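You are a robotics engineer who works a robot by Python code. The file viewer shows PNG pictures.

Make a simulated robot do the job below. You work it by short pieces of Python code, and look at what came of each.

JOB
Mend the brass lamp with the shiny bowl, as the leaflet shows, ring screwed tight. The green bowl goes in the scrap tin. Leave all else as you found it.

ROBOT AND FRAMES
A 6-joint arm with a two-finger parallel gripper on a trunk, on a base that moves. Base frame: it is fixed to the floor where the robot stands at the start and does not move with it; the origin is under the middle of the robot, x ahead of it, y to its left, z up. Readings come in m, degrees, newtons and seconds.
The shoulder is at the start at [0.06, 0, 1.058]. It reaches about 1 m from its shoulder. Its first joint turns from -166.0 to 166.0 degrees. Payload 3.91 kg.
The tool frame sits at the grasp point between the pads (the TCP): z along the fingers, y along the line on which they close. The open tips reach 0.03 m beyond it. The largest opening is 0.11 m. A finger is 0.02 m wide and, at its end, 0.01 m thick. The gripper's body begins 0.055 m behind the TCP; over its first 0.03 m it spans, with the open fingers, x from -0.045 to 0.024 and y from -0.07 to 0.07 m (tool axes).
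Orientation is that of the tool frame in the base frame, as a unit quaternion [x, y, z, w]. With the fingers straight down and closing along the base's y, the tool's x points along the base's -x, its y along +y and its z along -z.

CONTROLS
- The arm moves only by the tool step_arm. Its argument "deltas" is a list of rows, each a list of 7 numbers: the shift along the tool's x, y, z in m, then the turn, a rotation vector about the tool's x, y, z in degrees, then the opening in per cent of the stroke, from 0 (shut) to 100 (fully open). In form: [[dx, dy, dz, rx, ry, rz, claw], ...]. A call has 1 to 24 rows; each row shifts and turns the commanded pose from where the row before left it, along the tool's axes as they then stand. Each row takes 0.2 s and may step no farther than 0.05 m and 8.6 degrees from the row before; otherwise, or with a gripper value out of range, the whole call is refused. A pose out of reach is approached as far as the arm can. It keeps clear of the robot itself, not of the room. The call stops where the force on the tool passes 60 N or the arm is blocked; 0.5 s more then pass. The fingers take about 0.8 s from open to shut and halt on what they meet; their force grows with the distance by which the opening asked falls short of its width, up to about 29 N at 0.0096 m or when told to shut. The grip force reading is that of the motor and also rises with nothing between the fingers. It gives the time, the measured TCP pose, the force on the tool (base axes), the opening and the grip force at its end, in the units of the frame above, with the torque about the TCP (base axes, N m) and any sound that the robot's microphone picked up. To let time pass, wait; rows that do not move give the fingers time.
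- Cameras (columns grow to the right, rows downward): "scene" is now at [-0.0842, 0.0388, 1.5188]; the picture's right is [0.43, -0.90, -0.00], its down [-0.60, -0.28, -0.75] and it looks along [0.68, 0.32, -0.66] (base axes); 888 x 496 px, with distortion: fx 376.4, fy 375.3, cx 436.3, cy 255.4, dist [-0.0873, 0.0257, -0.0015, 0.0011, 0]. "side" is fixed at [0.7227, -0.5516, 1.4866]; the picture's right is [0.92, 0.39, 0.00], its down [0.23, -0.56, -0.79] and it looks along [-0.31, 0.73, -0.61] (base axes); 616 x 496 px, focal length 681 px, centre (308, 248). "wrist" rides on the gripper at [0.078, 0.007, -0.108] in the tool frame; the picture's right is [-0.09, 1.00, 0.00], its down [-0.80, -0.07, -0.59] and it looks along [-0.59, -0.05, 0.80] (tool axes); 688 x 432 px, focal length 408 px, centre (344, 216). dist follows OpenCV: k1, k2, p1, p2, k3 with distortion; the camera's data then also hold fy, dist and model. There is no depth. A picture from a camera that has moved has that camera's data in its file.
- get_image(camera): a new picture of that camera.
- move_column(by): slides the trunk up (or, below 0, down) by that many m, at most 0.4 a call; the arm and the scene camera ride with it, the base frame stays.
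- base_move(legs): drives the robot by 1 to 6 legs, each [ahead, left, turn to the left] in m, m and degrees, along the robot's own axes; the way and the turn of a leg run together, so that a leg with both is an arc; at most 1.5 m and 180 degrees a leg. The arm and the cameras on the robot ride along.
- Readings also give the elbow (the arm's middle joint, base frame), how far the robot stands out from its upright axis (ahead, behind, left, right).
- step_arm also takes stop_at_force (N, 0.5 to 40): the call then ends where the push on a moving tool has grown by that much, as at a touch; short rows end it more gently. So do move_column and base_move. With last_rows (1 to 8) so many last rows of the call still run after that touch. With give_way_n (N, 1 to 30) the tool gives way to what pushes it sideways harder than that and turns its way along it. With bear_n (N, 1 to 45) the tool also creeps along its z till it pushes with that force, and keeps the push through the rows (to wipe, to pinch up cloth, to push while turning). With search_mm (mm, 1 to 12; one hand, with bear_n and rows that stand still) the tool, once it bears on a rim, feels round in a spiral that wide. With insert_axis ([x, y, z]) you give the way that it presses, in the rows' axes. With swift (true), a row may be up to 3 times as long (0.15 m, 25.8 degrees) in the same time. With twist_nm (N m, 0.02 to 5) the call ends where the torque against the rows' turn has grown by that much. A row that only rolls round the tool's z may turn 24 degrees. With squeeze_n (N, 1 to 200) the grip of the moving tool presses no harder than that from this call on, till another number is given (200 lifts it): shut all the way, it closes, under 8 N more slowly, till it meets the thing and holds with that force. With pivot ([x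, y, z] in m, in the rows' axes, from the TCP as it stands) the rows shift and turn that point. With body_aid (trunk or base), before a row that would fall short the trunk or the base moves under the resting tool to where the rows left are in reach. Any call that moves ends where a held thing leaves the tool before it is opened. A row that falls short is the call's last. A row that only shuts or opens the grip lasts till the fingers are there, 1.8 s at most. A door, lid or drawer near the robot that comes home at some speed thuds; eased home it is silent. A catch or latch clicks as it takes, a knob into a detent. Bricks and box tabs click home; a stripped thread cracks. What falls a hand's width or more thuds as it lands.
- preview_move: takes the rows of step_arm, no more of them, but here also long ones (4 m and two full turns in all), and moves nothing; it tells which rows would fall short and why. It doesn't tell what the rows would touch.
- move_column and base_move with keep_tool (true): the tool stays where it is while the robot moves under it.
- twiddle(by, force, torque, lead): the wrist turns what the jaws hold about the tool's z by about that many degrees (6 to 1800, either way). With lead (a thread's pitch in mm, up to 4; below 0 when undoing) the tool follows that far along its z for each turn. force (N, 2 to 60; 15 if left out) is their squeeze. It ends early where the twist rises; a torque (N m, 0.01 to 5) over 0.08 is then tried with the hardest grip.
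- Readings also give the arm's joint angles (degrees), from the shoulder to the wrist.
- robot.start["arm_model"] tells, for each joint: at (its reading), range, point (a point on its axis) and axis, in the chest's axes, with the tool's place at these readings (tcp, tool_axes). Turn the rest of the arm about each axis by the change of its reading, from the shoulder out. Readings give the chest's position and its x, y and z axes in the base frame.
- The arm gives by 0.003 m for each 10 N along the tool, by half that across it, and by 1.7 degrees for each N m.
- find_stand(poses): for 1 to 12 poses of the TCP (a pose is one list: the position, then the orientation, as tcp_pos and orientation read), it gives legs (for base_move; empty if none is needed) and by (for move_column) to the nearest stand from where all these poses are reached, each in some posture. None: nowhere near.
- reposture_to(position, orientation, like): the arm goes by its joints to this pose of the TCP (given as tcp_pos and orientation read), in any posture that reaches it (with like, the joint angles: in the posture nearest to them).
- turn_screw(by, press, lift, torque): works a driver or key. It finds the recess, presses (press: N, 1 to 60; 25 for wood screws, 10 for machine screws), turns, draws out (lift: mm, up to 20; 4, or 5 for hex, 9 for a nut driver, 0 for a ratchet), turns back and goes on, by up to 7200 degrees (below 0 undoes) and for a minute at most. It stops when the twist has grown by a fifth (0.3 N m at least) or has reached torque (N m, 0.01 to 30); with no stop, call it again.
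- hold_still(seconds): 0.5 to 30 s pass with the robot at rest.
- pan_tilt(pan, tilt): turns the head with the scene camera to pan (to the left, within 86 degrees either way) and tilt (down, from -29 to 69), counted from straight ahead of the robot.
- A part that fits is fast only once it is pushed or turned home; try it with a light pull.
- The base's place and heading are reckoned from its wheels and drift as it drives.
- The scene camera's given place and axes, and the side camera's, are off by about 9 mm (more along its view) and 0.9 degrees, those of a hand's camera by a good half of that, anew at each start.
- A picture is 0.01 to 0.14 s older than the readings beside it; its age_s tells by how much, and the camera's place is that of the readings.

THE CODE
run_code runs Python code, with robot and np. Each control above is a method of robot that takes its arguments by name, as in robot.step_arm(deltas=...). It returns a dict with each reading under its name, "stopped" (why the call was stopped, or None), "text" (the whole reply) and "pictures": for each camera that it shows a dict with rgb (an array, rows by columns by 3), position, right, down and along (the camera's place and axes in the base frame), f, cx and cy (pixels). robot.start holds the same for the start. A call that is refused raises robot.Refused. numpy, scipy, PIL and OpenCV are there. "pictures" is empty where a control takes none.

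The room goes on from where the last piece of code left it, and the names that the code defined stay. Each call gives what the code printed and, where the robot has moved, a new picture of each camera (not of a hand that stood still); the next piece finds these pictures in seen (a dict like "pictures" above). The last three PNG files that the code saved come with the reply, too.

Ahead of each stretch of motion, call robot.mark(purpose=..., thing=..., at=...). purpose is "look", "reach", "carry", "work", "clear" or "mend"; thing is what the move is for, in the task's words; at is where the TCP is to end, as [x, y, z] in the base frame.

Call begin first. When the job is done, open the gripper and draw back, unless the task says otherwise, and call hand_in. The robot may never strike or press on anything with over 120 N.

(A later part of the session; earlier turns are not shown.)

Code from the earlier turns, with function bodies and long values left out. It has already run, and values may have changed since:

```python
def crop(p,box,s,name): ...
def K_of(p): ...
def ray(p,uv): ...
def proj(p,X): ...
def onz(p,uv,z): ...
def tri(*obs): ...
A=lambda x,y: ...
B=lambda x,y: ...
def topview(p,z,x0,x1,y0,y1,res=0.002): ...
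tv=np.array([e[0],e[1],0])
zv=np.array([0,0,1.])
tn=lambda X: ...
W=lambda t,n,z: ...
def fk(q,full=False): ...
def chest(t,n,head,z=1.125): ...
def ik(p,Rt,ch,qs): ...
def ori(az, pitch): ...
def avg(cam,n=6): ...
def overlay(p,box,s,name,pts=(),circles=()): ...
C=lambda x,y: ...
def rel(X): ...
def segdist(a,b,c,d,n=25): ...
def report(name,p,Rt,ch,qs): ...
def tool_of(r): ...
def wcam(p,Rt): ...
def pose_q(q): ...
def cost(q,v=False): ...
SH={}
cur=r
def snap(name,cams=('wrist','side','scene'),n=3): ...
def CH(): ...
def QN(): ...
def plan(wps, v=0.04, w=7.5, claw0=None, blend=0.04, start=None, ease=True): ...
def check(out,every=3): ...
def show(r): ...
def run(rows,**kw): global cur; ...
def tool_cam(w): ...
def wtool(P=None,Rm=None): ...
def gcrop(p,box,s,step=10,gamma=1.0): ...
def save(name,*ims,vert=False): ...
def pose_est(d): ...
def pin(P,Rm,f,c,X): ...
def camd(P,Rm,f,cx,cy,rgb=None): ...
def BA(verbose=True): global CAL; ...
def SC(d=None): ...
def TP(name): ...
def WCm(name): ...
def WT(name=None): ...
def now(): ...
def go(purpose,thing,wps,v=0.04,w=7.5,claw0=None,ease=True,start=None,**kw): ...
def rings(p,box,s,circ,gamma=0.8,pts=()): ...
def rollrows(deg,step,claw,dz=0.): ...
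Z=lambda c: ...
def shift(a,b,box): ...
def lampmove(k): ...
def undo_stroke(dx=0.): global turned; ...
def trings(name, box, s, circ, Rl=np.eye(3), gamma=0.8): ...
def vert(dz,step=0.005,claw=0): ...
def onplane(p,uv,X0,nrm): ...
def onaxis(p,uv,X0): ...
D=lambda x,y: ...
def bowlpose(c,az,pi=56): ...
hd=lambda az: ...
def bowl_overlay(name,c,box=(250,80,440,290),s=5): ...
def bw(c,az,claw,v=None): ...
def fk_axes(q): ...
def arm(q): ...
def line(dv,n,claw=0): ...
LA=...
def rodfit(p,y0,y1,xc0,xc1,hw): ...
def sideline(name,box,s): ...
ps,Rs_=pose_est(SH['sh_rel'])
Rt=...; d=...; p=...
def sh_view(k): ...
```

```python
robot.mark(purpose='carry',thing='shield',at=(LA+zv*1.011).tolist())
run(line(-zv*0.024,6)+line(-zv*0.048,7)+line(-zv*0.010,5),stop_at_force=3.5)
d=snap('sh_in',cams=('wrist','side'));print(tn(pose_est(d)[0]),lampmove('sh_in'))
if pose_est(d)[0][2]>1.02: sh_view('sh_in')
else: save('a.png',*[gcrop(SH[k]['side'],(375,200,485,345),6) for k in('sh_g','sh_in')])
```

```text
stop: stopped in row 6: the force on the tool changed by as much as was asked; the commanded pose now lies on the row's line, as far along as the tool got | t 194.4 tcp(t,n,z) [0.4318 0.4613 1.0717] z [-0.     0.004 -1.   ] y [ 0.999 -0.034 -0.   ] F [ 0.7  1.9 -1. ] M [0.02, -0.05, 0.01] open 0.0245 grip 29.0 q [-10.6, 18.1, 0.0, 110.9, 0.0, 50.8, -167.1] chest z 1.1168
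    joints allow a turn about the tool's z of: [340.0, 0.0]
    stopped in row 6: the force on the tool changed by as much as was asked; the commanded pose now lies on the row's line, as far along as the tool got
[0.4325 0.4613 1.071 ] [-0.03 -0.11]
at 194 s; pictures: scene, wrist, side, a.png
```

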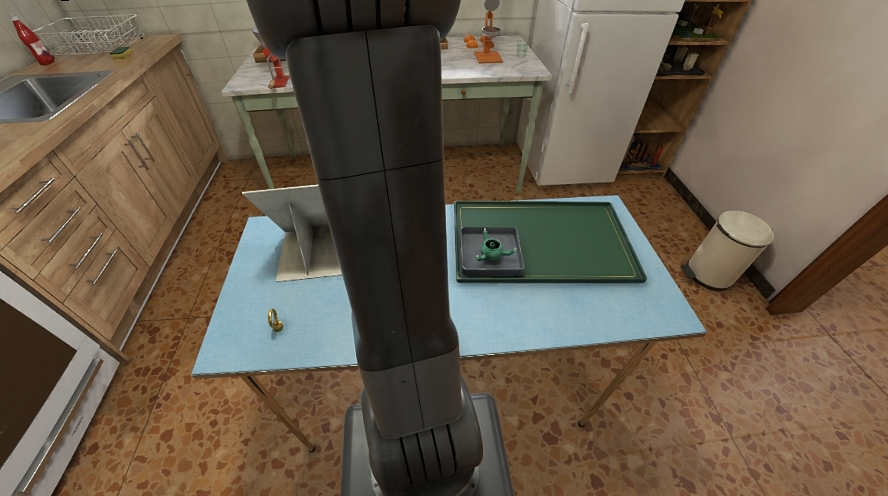

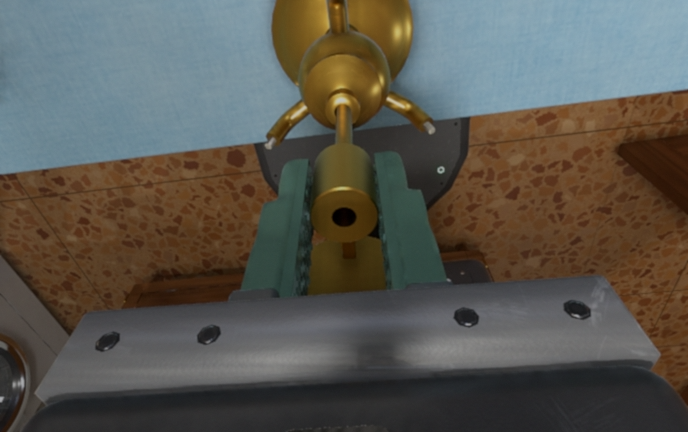

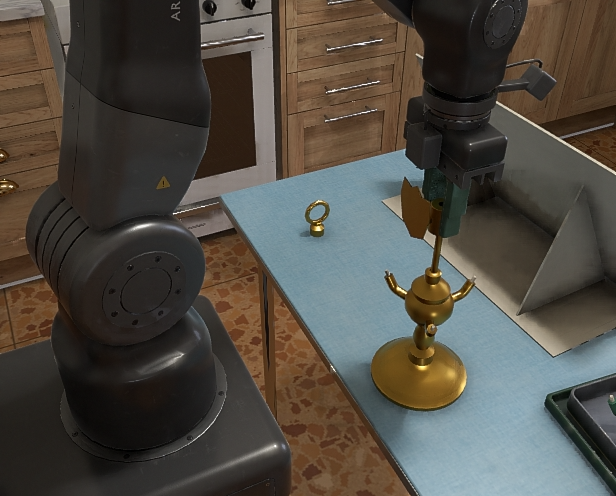

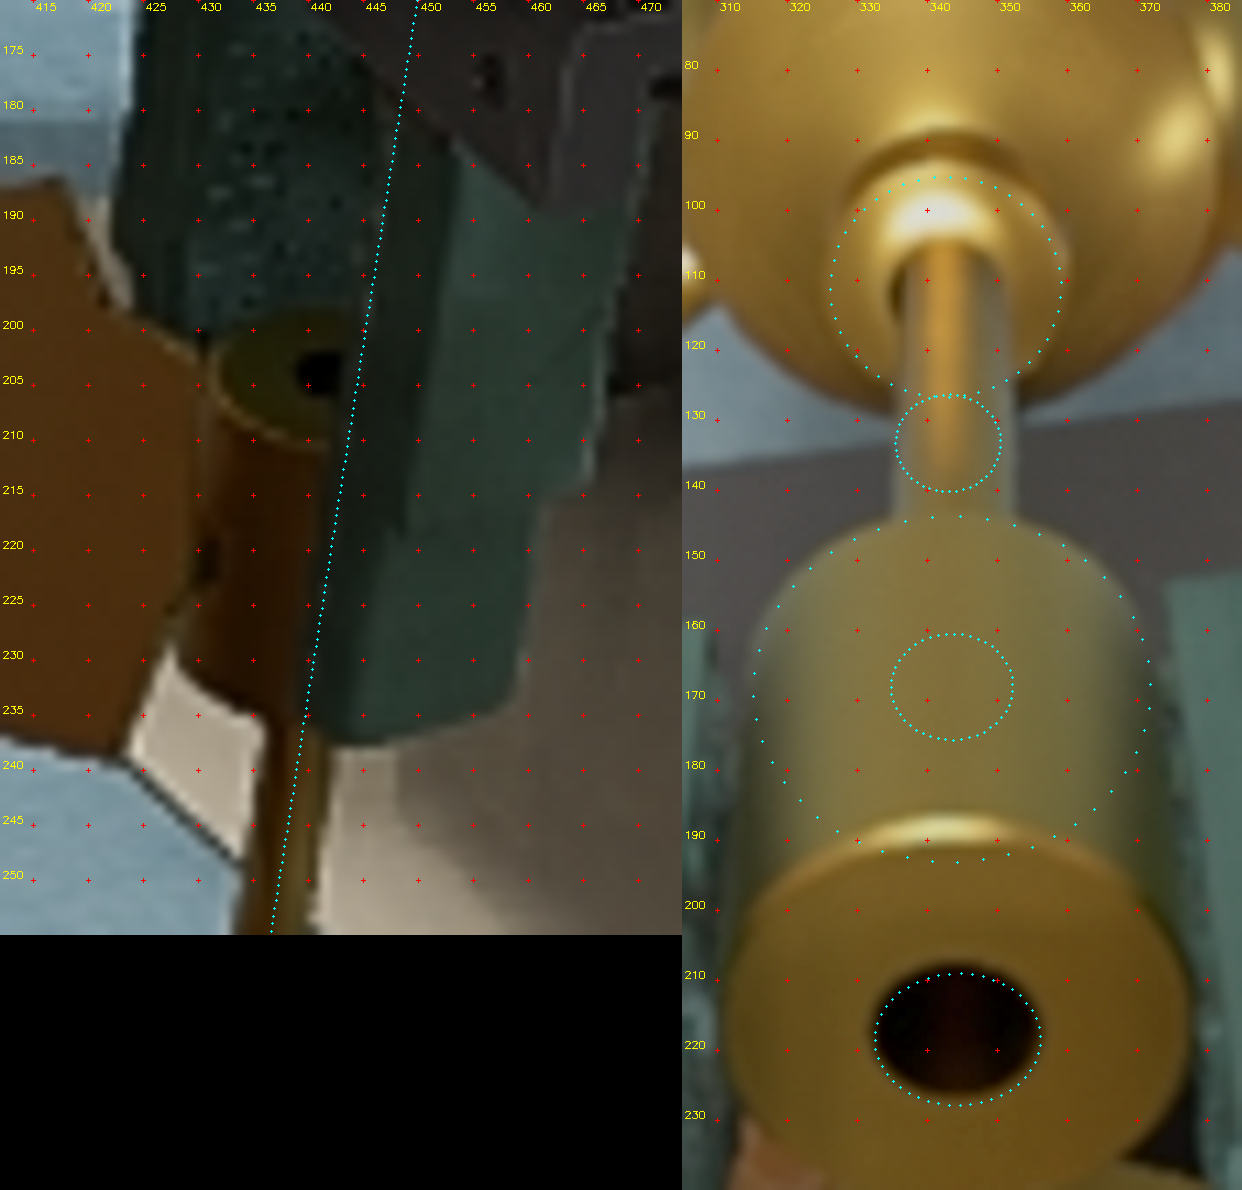

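```python
run(line(W(0.0004,0.0012,0.0003),1)+[Z(0)]+line(-zv*0.008,3)+line(-zv*0.047,7)+line(-zv*0.010,5),stop_at_force=3.5)
d=snap('sh_in',cams=('wrist','side'));print(tn(pose_est(d)[0]),lampmove('sh_in'))
if pose_est(d)[0][2]>1.02: sh_view('sh_in')
else: save('a.png',*[gcrop(SH[k]['side'],(375,200,485,345),6) for k in('sh_g','sh_in')])
```

```text
stop: stopped in row 10: the force on the tool changed by as much as was asked; the commanded pose now lies on the row's line, as far along as the tool got | t 197.2 tcp(t,n,z) [0.4323 0.4643 1.039 ] z [-0.002  0.001 -1.   ] y [ 0.999 -0.034 -0.002] F [ 0.3 -2.8 -1.9] M [-0.08, 0.01, -0.03] open 0.0245 grip 28.5 q [-10.4, 22.4, 0.0, 112.4, 0.0, 45.1, -167.2] chest z 1.1169
    joints allow a turn about the tool's z of: [340.0, 0.0]
    stopped in row 10: the force on the tool changed by as much as was asked; the commanded pose now lies on the row's line, as far along as the tool got
[0.4329 0.4644 1.0392] [-0.05 -0.09]
at 197 s; pictures: scene, wrist, side, a.png
```

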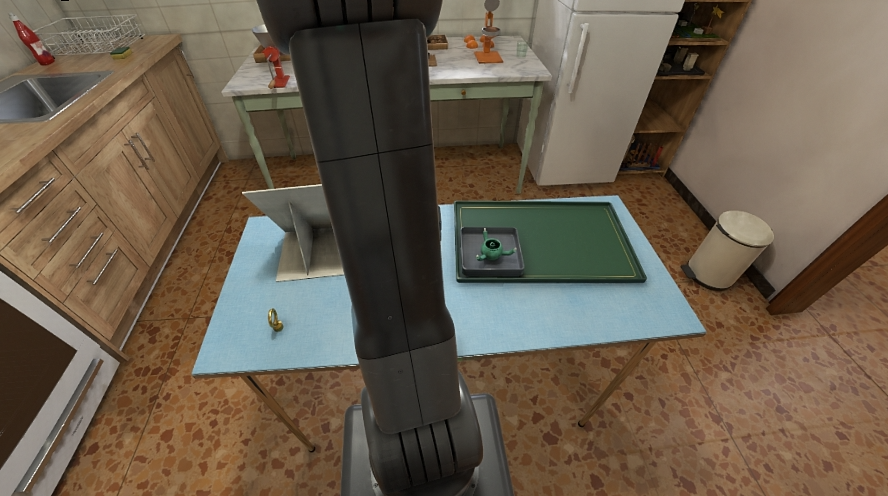

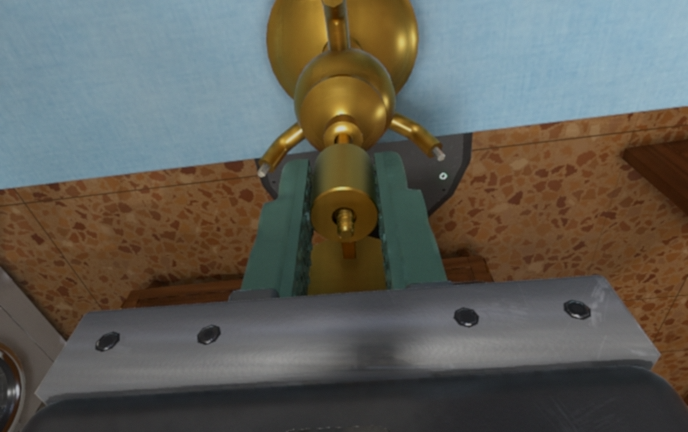

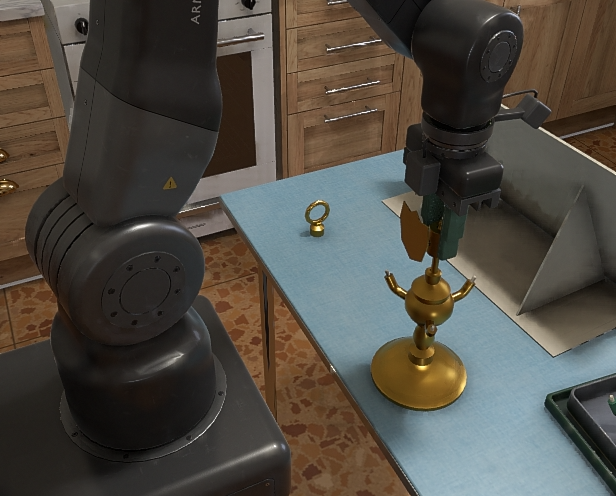

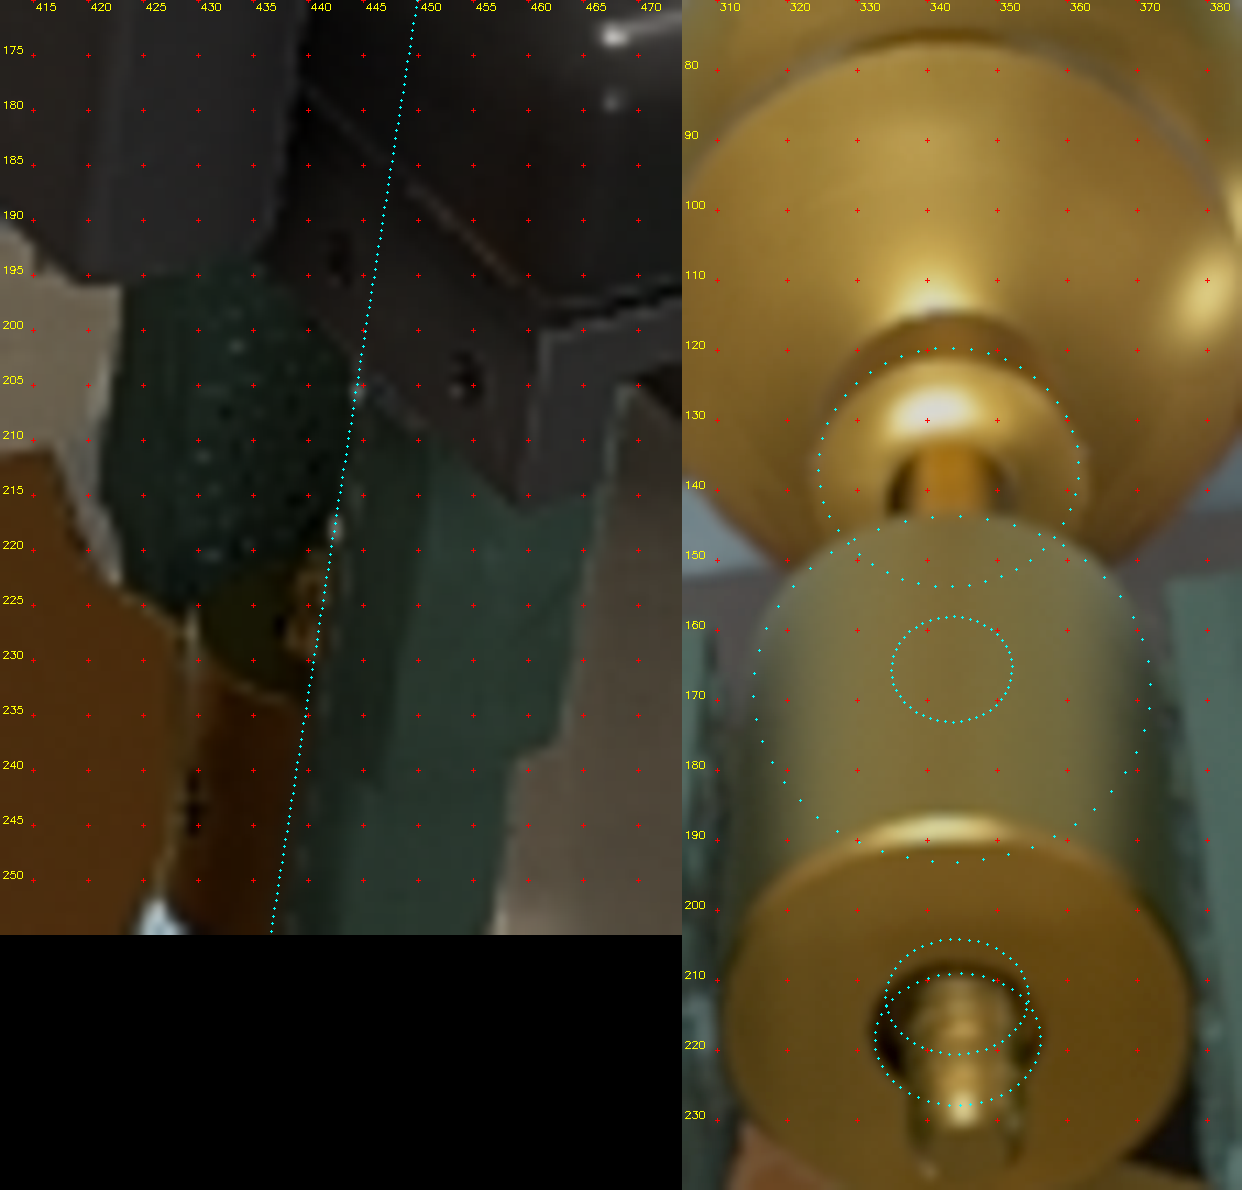

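```python
run(line(W(0,-0.0009,-0.004),1)+line(-zv*0.020,4)+line(-zv*0.010,5),stop_at_force=5.5)
d=snap('sh_in',cams=('wrist','side'));print(tn(pose_est(d)[0]),lampmove('sh_in'))
save('a.png',*[gcrop(SH[k]['side'],(375,200,485,345),6) for k in('sh_g','sh_in')])
```

```text
stop: stopped in row 9: the force on the tool changed by as much as was asked; the commanded pose now lies on the row's line, as far along as the tool got | t 199.5 tcp(t,n,z) [0.4308 0.4643 1.0114] z [-0.001  0.003 -1.   ] y [ 0.999 -0.034 -0.001] F [ 0.9  1.6 -1.1] M [-0.01, -0.04, 0.0] open 0.0245 grip 29.1 q [-10.5, 25.9, 0.0, 114.1, 0.0, 39.7, -167.2] chest z 1.1168
    joints allow a turn about the tool's z of: [340.0, 0.0]
    stopped in row 9: the force on the tool changed by as much as was asked; the commanded pose now lies on the row's line, as far along as the tool got
[0.4315 0.4632 1.0121] [-0.06 -0.08]
at 200 s; pictures: scene, wrist, side, a.png
```

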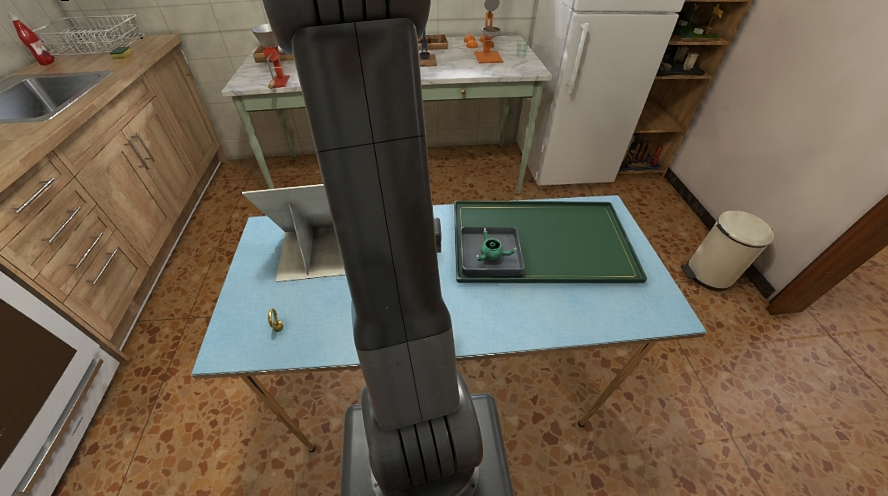

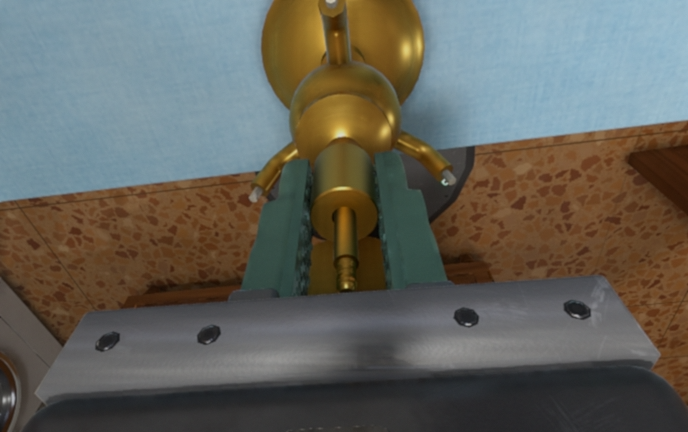

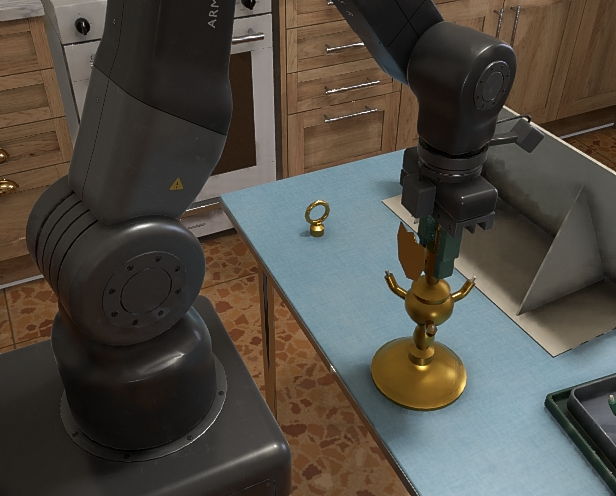

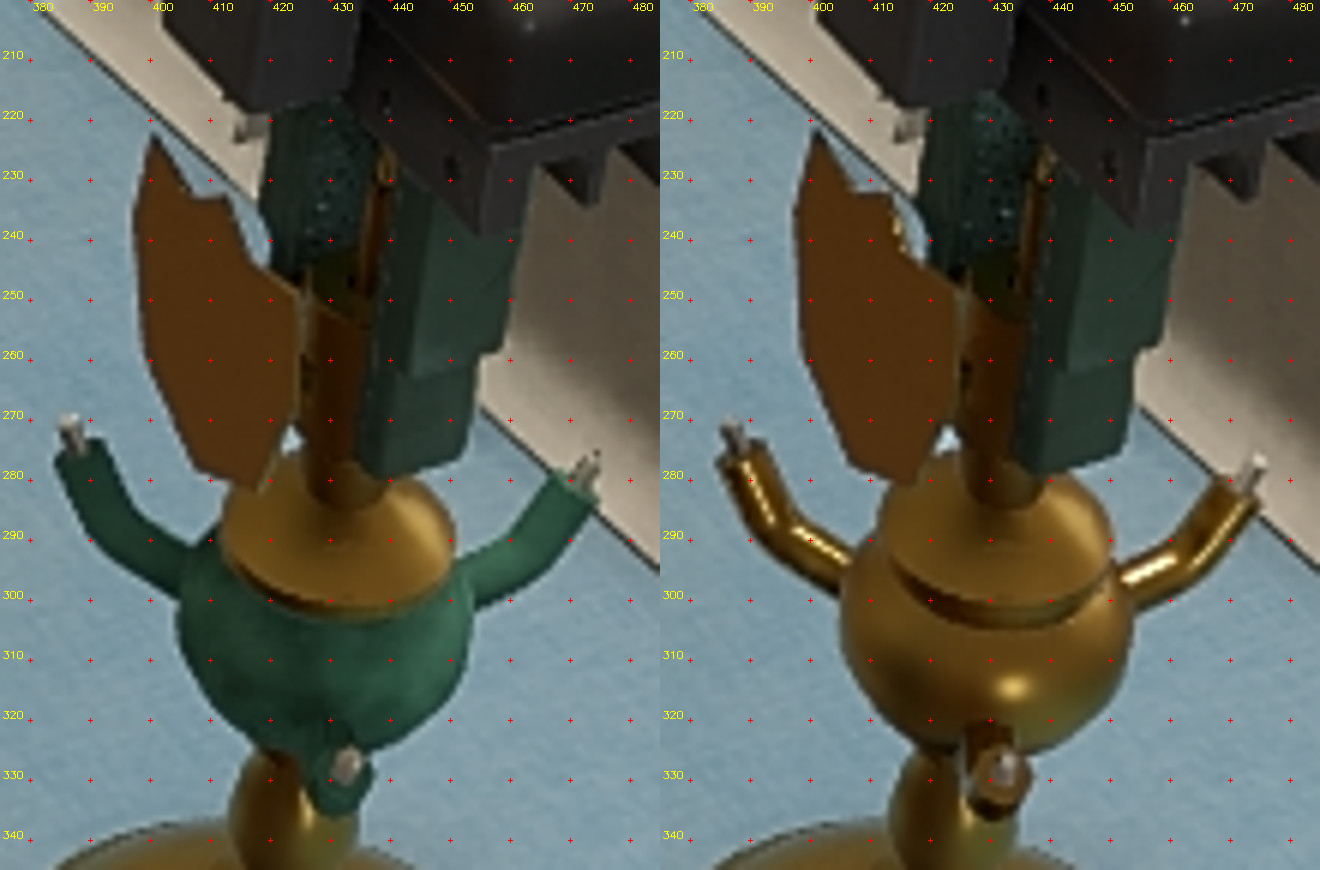

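```python
robot.mark(purpose='clear',thing='shield',at=(LA+zv*1.012).tolist())
run([Z(38)])
p,Rt=now();pr,Rr_=pose_est(SH['ring_rel']);pr=pr-0.001*tv
go('reach','ring',[(p+zv*0.092,Rt,38,0.03),(W(0.32,0.47,1.105),ori(88,90),36),(pr+zv*0.10,ori(90,90),30),(pr+zv*0.0005,ori(90,90),30,0.022)],v=0.045,claw0=38)
d=snap('ring_pre2');print(tn(pose_est(d)[0]),tn(pr))
save('a.png',*[gcrop(SH[k]['wrist'],(300,115,390,275),6) for k in('ring_g0','ring_rel','ring_pre2')])
save('b.png',*[gcrop(SH[k]['side'],(375,205,485,345),7) for k in('ring_rel','ring_pre2')])
```

```text
stop: None | t 200.3 tcp(t,n,z) [0.434  0.462  1.0124] z [-0.001  0.003 -1.   ] y [ 0.999 -0.034 -0.001] F [ 0.8  1.  -0.1] M [0.02, 0.0, 0.0] open 0.0416 grip 0.2 q [-10.3, 26.0, 0.0, 114.2, 0.0, 39.7, -167.4] chest z 1.1169
    mean force: [0.3, 0.48, 0.08]
    joints allow a turn about the tool's z of: [340.0, 0.0]
stop: None | t 204.4 tcp(t,n,z) [0.1002 0.4802 0.8528] z [ 0.  0. -1.] y [ 1.    -0.007  0.   ] F [ 0.1  0.2 -0.3] M [0.02, -0.03, 0.0] open 0.0323 grip 0.0 q [-49.8, 57.5, 0.0, 90.3, 0.3, 32.1, -129.7] chest z 1.1162
    joints allow a turn about the tool's z of: [300.0, -40.0]
[0.1002 0.4808 0.8528] [0.101  0.4789 0.8541]
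at 204 s; pictures: scene, wrist, side, a.png, b.png
```

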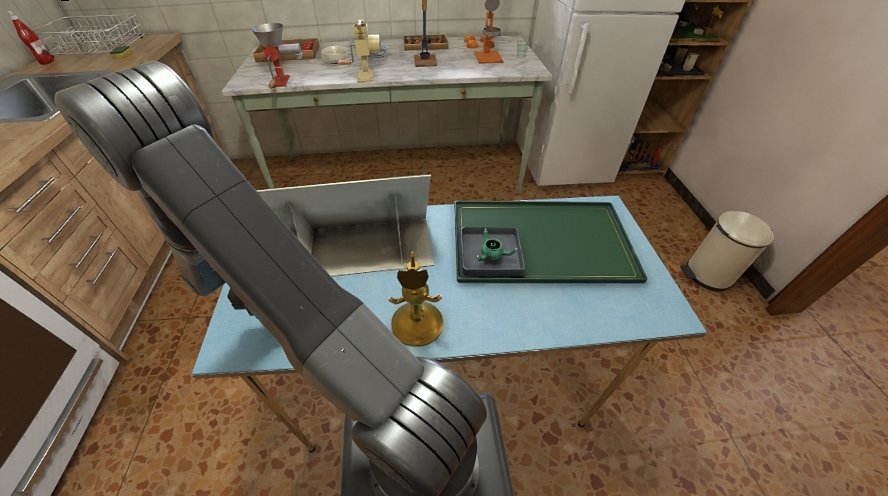

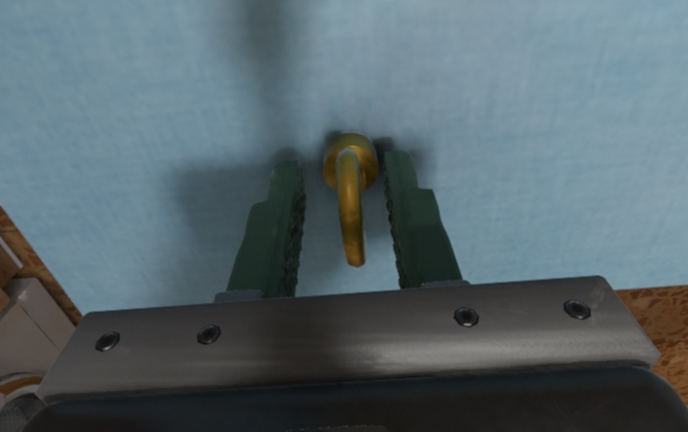

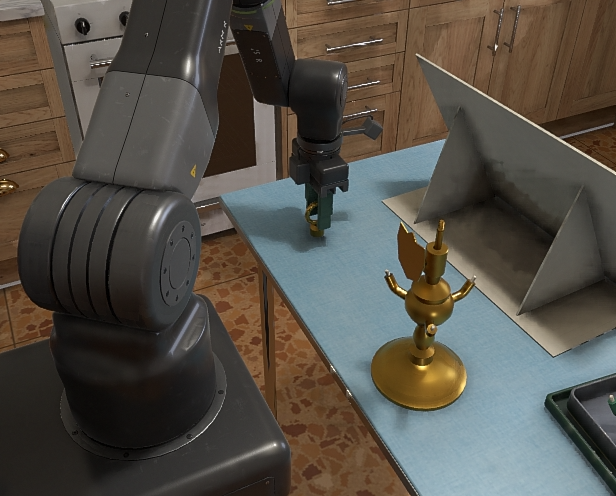

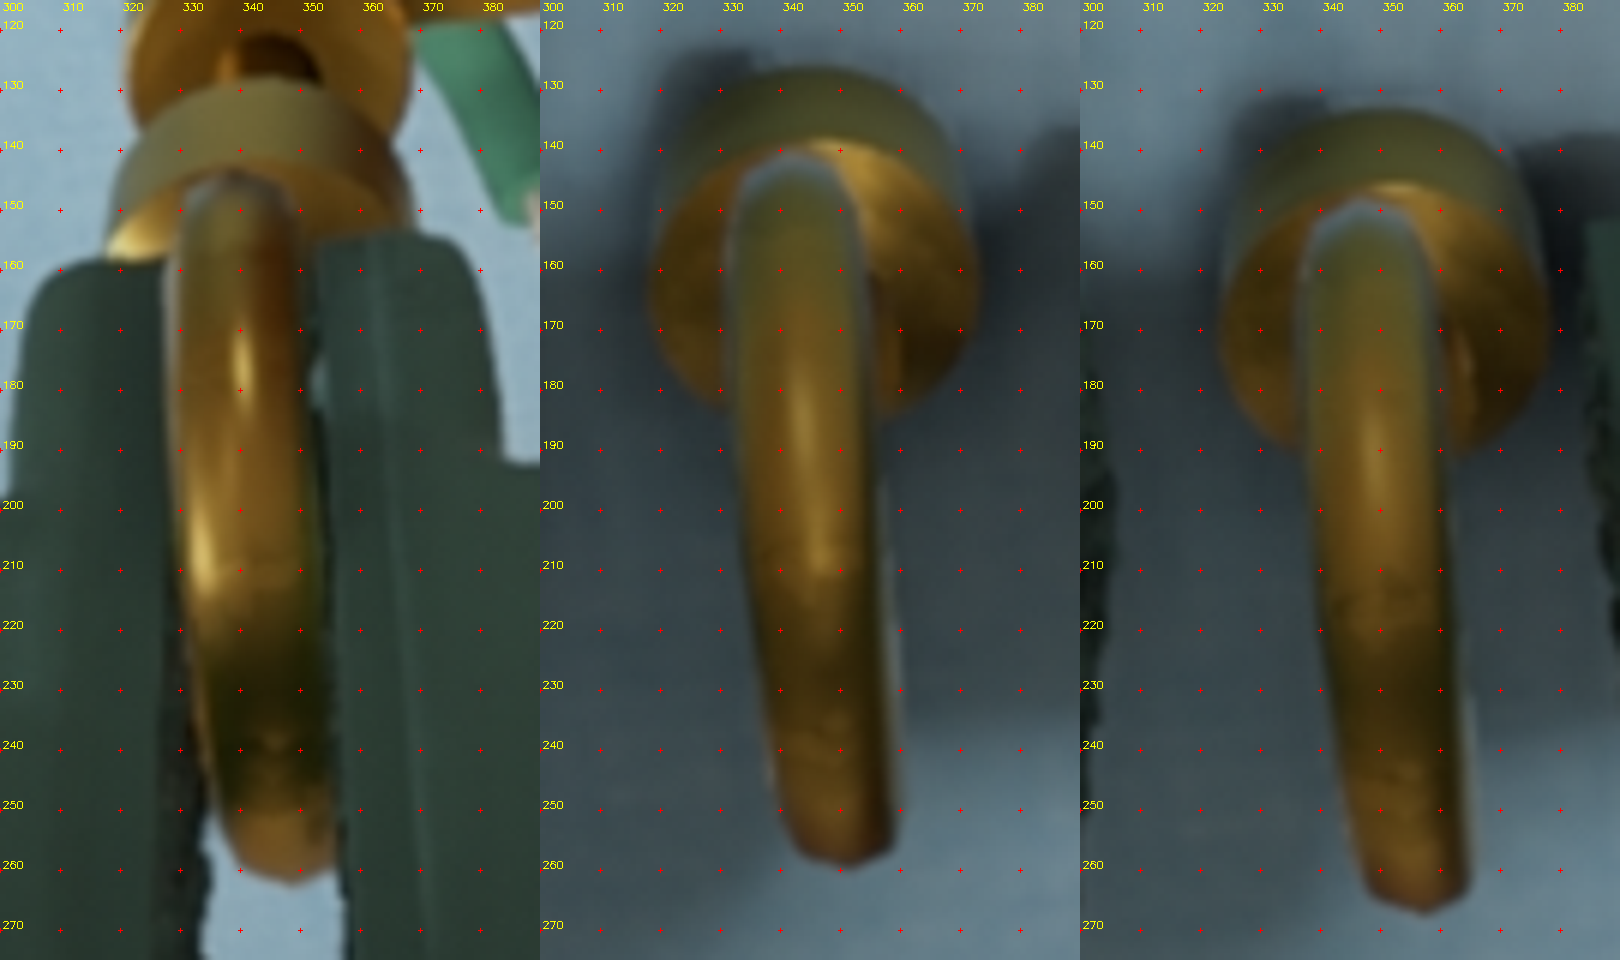

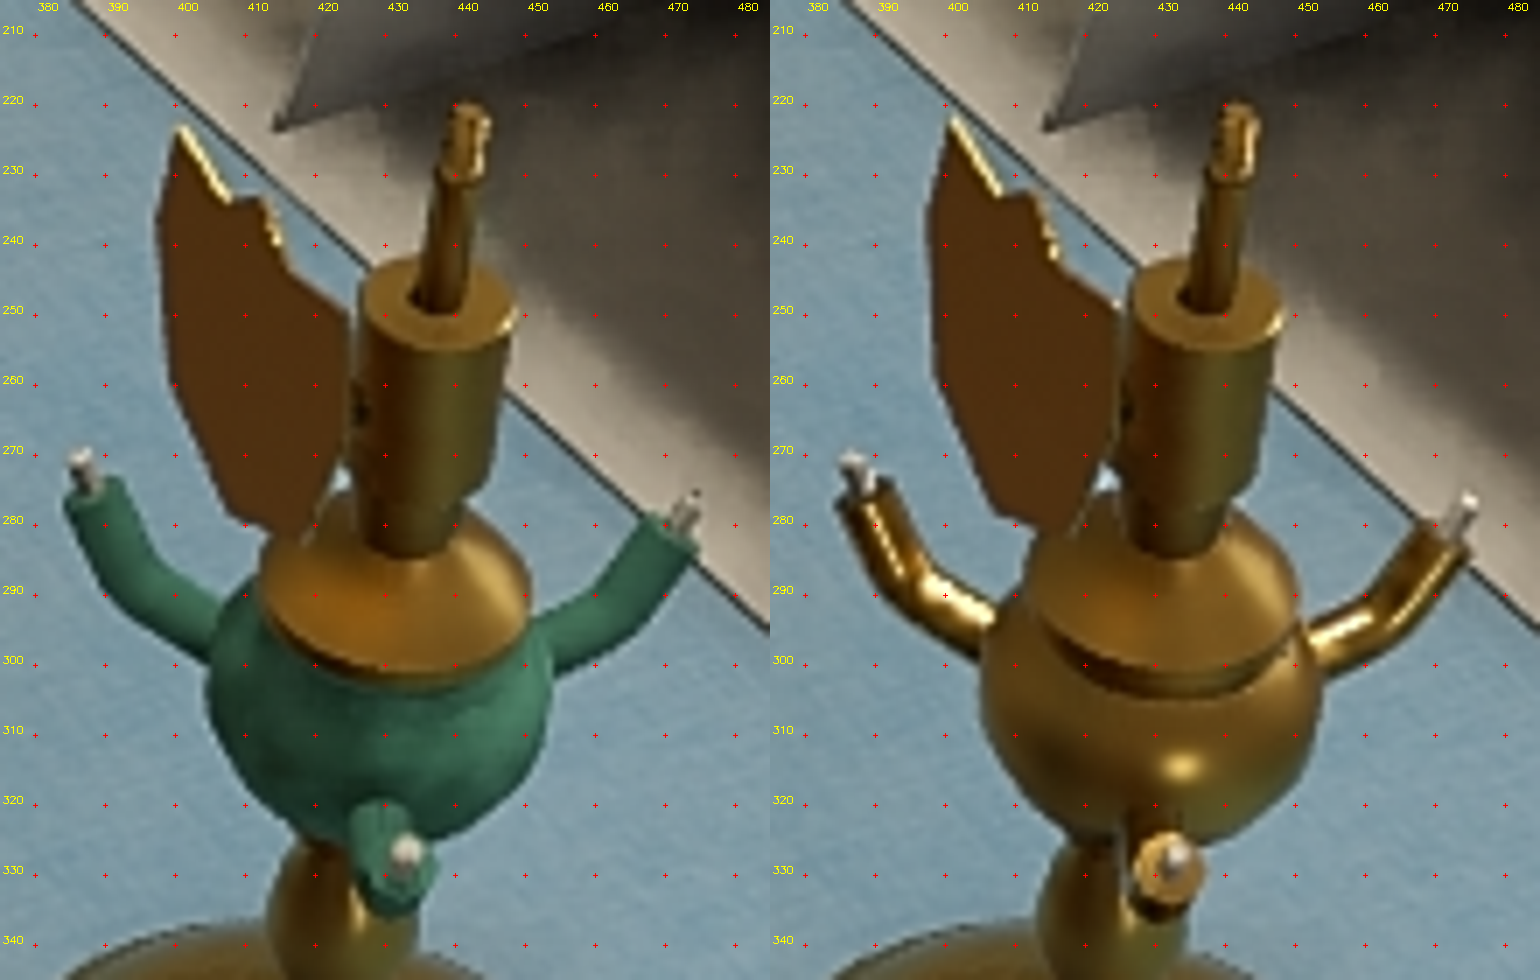

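```python
a=onplane(WT(),(351,133),np.array([0,0,0.0527]),np.array([0,0,1.]));b=onplane(WT(),(342.8,126),np.array([0,0,0.054]),np.array([0,0,1.]));print(a-b)
dv=(a-b)*[0.9,0.9,0.8]
run([[*map(float,dv),0,0,0,20],Z(18)])
d=snap('ring_pre3',cams=('wrist',));print(tn(pose_est(d)[0]))
save('a.png',*[gcrop(SH[k]['wrist'],(300,115,390,275),6) for k in('ring_o1','ring_off','ring_pre3')])
```

```text
[-0.0031  0.0033 -0.0013]
stop: None | t 205.0 tcp(t,n,z) [0.103  0.479  0.8541] z [ 0.002 -0.001 -1.   ] y [ 1.    -0.007  0.002] F [0.1 0.1 0.5] M [-0.02, -0.02, 0.0] open 0.0197 grip 0.1 q [-49.8, 57.1, 0.0, 91.0, 0.3, 31.9, -129.7] chest z 1.1162
    joints allow a turn about the tool's z of: [300.0, -40.0]
[0.1034 0.4786 0.8544]
at 205 s; pictures: scene, wrist, side, a.png
```

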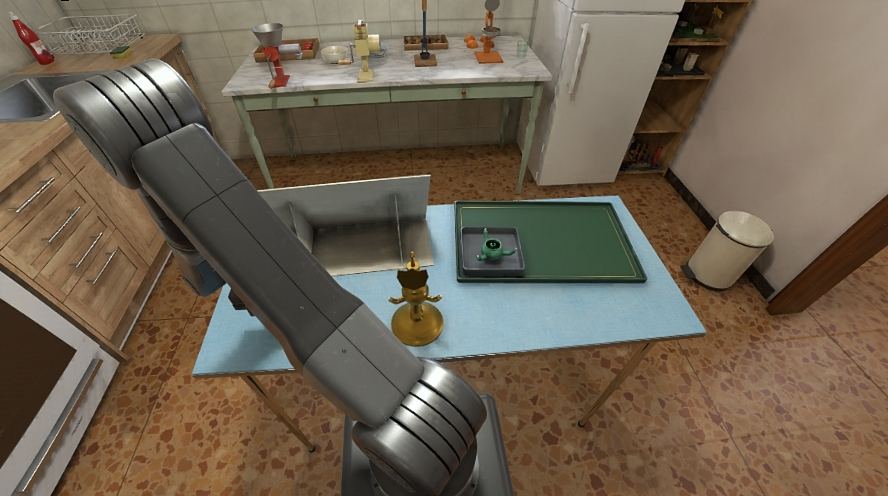

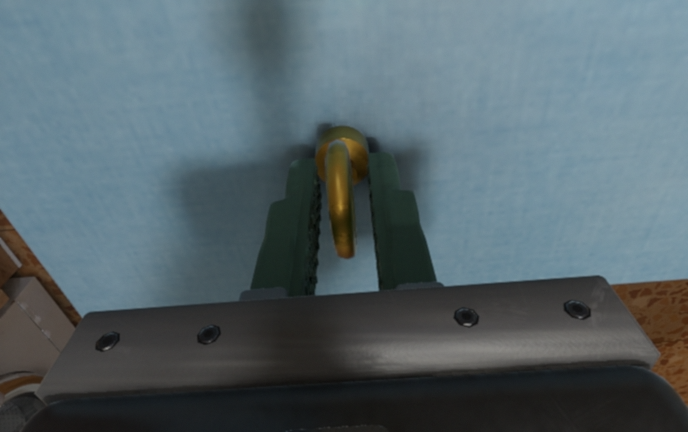

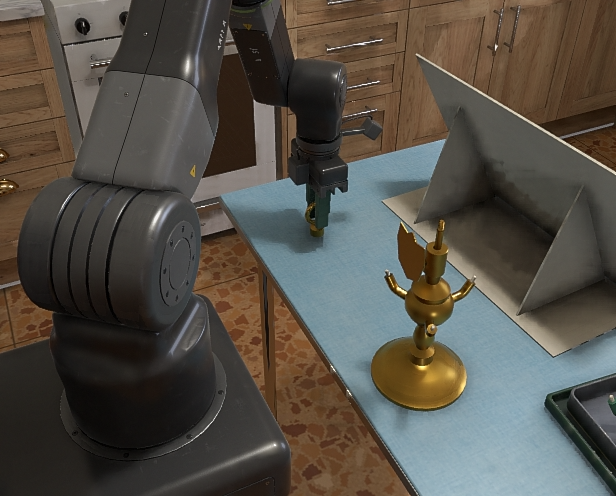

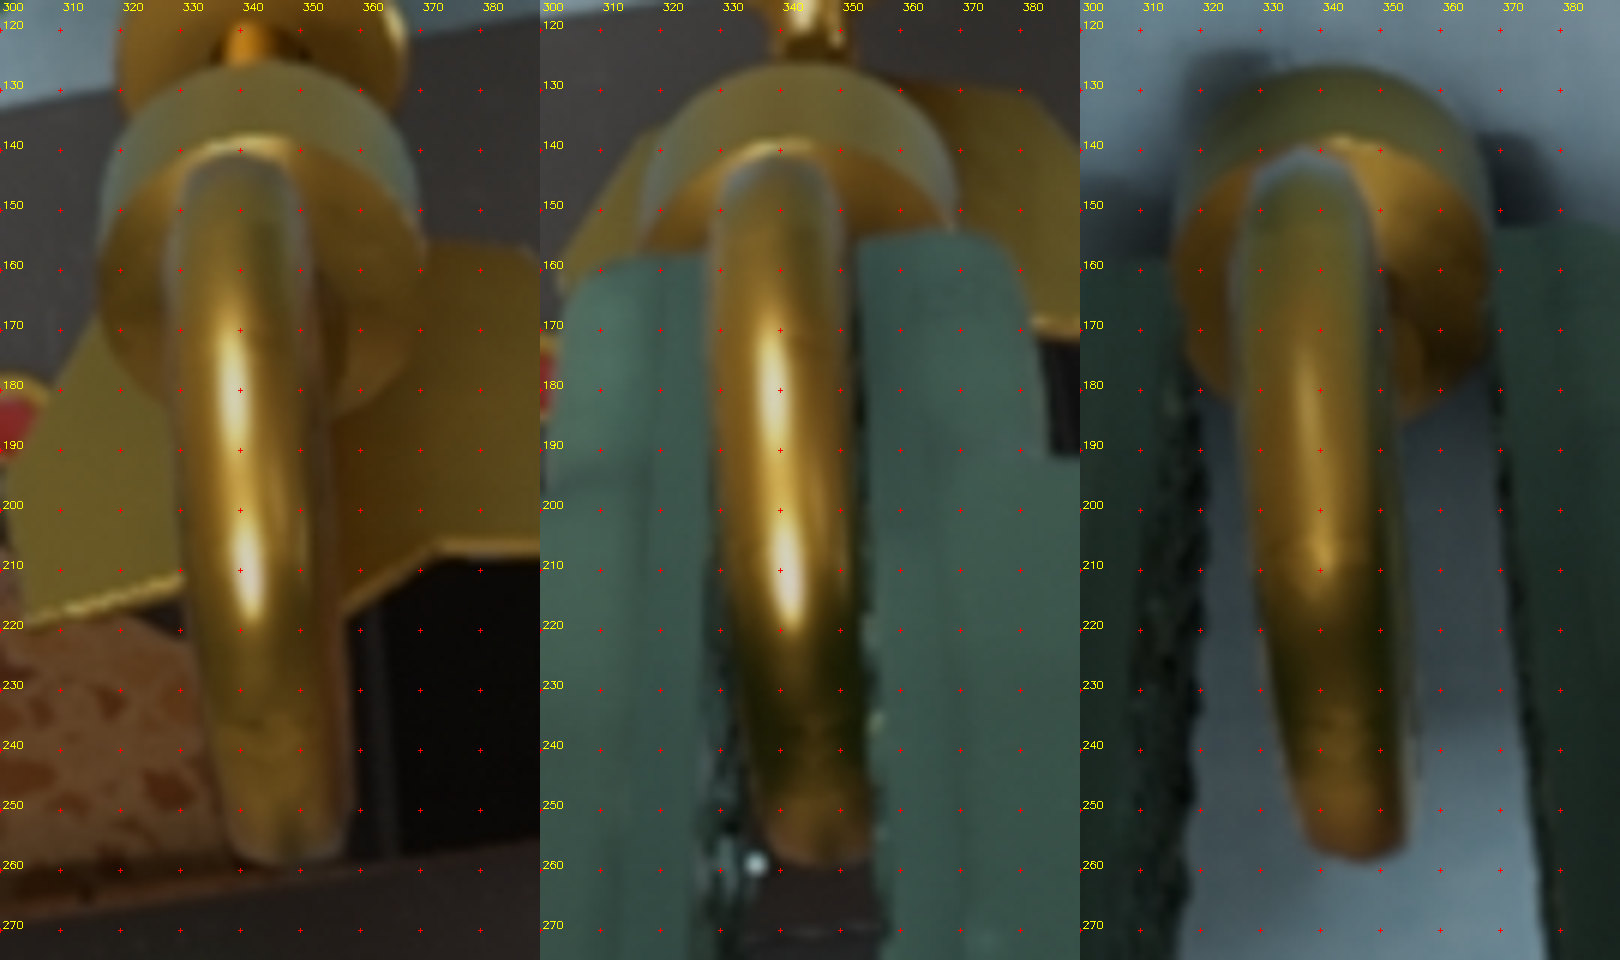

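```python
run([Z(0)])
if 0.006<cur['opening']<0.0095:
    p,Rt=now()
    go('carry','ring',[(p+zv*0.10,Rt,0,0.035),(W(0.24,0.475,1.08),ori(89,90),0),(W(0.375,0.467,1.126),ori(87,90),0),(LA+W(0.0008,0,1.126),ori(87,90),0,0.03),(LA+W(0.0008,0,1.104),ori(87,90),0,0.012)],v=0.045)
    d=snap('ring_up2',cams=('wrist','side'),n=4);print(tn(pose_est(d)[0]))
def ring_view(k):
    z=pose_est(SH[k])[0][2]
    save('a.png',sideline(k,(415,190,470,260),13),trings(k,(305,75,385,175),9,[([0,0,z-1.009],.012),([0,0,z-1.034],.0037),([0,0,z-1.009],.0037),([0,0,0.054],.0115)]))
ring_view('ring_up2')
```

```text
stop: None | t 205.8 tcp(t,n,z) [0.103  0.478  0.8538] z [ 0.    -0.004 -1.   ] y [ 1.    -0.005  0.   ] F [ 0.6 -0.3  0.4] M [-0.01, 0.03, -0.01] open 0.0077 grip 29.2 q [-49.8, 57.2, 0.0, 91.0, 0.3, 31.9, -129.6] chest z 1.1162
    mean force: [-0.15, 0.01, -0.03]
    joints allow a turn about the tool's z of: [300.0, -40.0]
stop: None | t 209.4 tcp(t,n,z) [0.4333 0.4644 1.1061] z [-0.005  0.004 -1.   ] y [ 0.999 -0.051 -0.005] F [0.  0.3 0.2] M [0.01, 0.01, 0.01] open 0.0077 grip 29.2 q [-10.2, 14.3, 0.0, 108.0, 0.2, 57.3, -166.7] chest z 1.1179
    joints allow a turn about the tool's z of: [340.0, 0.0]
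[0.4335 0.4641 1.1066]
at 209 s; pictures: scene, wrist, side, a.png
```

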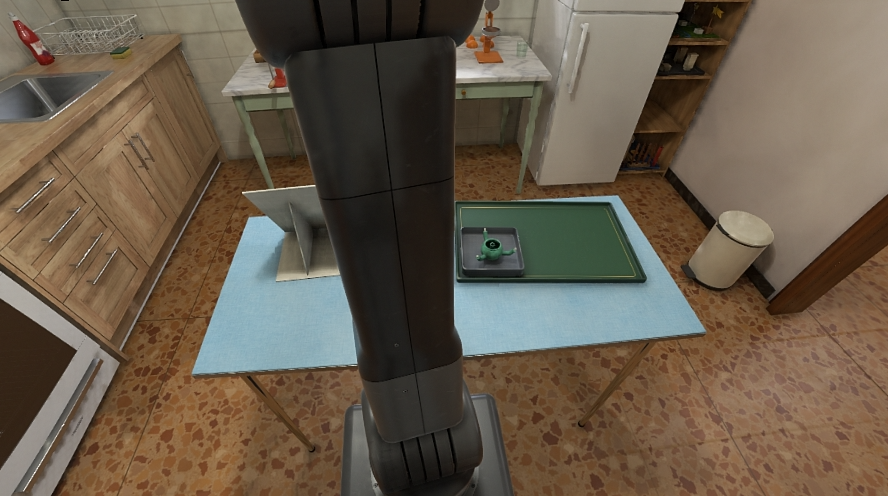

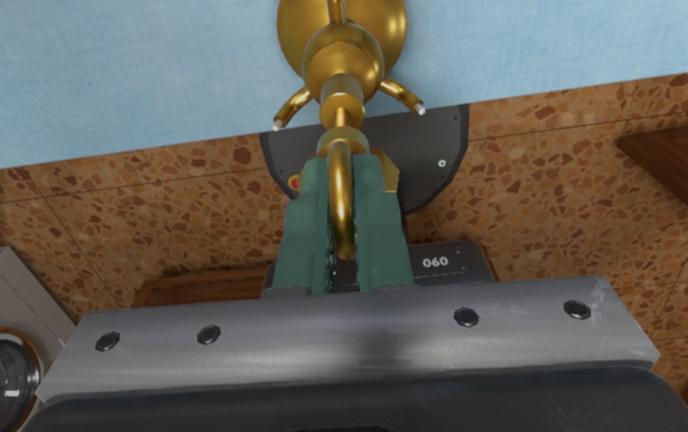

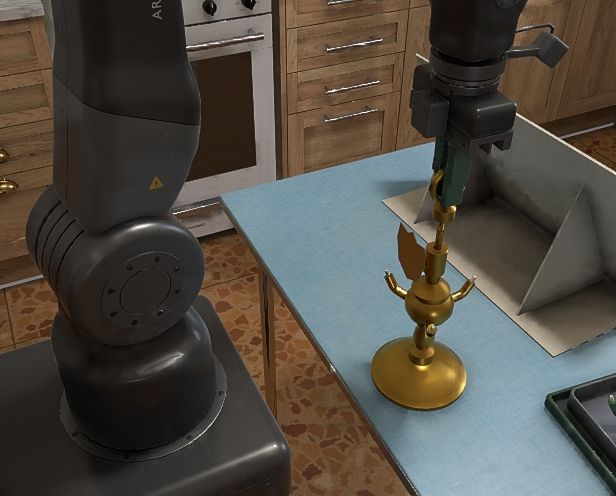

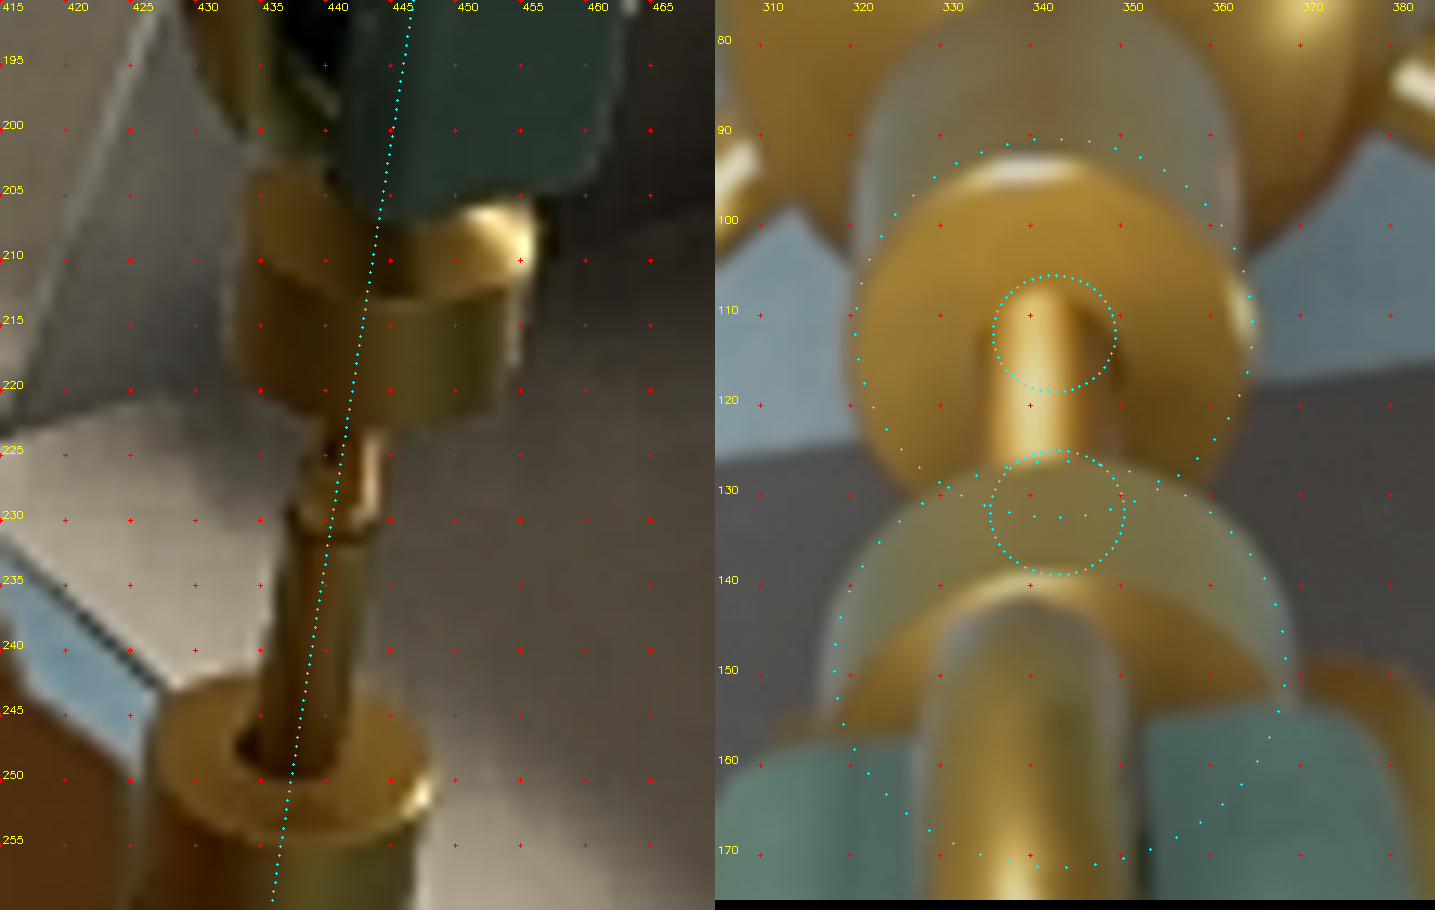

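```python
robot.mark(purpose='carry',thing='ring',at=(LA+zv*1.094).tolist())
run(line(W(-0.0001,-0.0008,-0.003),1)+line(-zv*0.013,7),stop_at_force=3)
d=snap('ring_on',cams=('wrist','side'),n=4);print(tn(pose_est(d)[0]),shift(SH['ring_p4']['side'],d['side'],(426,226,456,238)),lampmove('ring_on'))
ring_view('ring_on')
```

```text
stop: stopped in row 8: the force on the tool changed by as much as was asked; the commanded pose now lies on the row's line, as far along as the tool got | t 211.4 tcp(t,n,z) [0.4324 0.4632 1.0923] z [-0.003  0.004 -1.   ] y [ 0.999 -0.048 -0.003] F [ 1.8  3.5 -0.6] M [-0.09, -0.02, 0.0] open 0.0077 grip 28.6 q [-10.4, 15.8, 0.0, 109.0, 0.0, 55.0, -166.4] chest z 1.1179
    joints allow a turn about the tool's z of: [340.0, 0.0]
    stopped in row 8: the force on the tool changed by as much as was asked; the commanded pose now lies on the row's line, as far along as the tool got
[0.433  0.4635 1.0926] [-0.19 -0.68] [-0.08 -0.16]
at 211 s; pictures: scene, wrist, side, a.png
```

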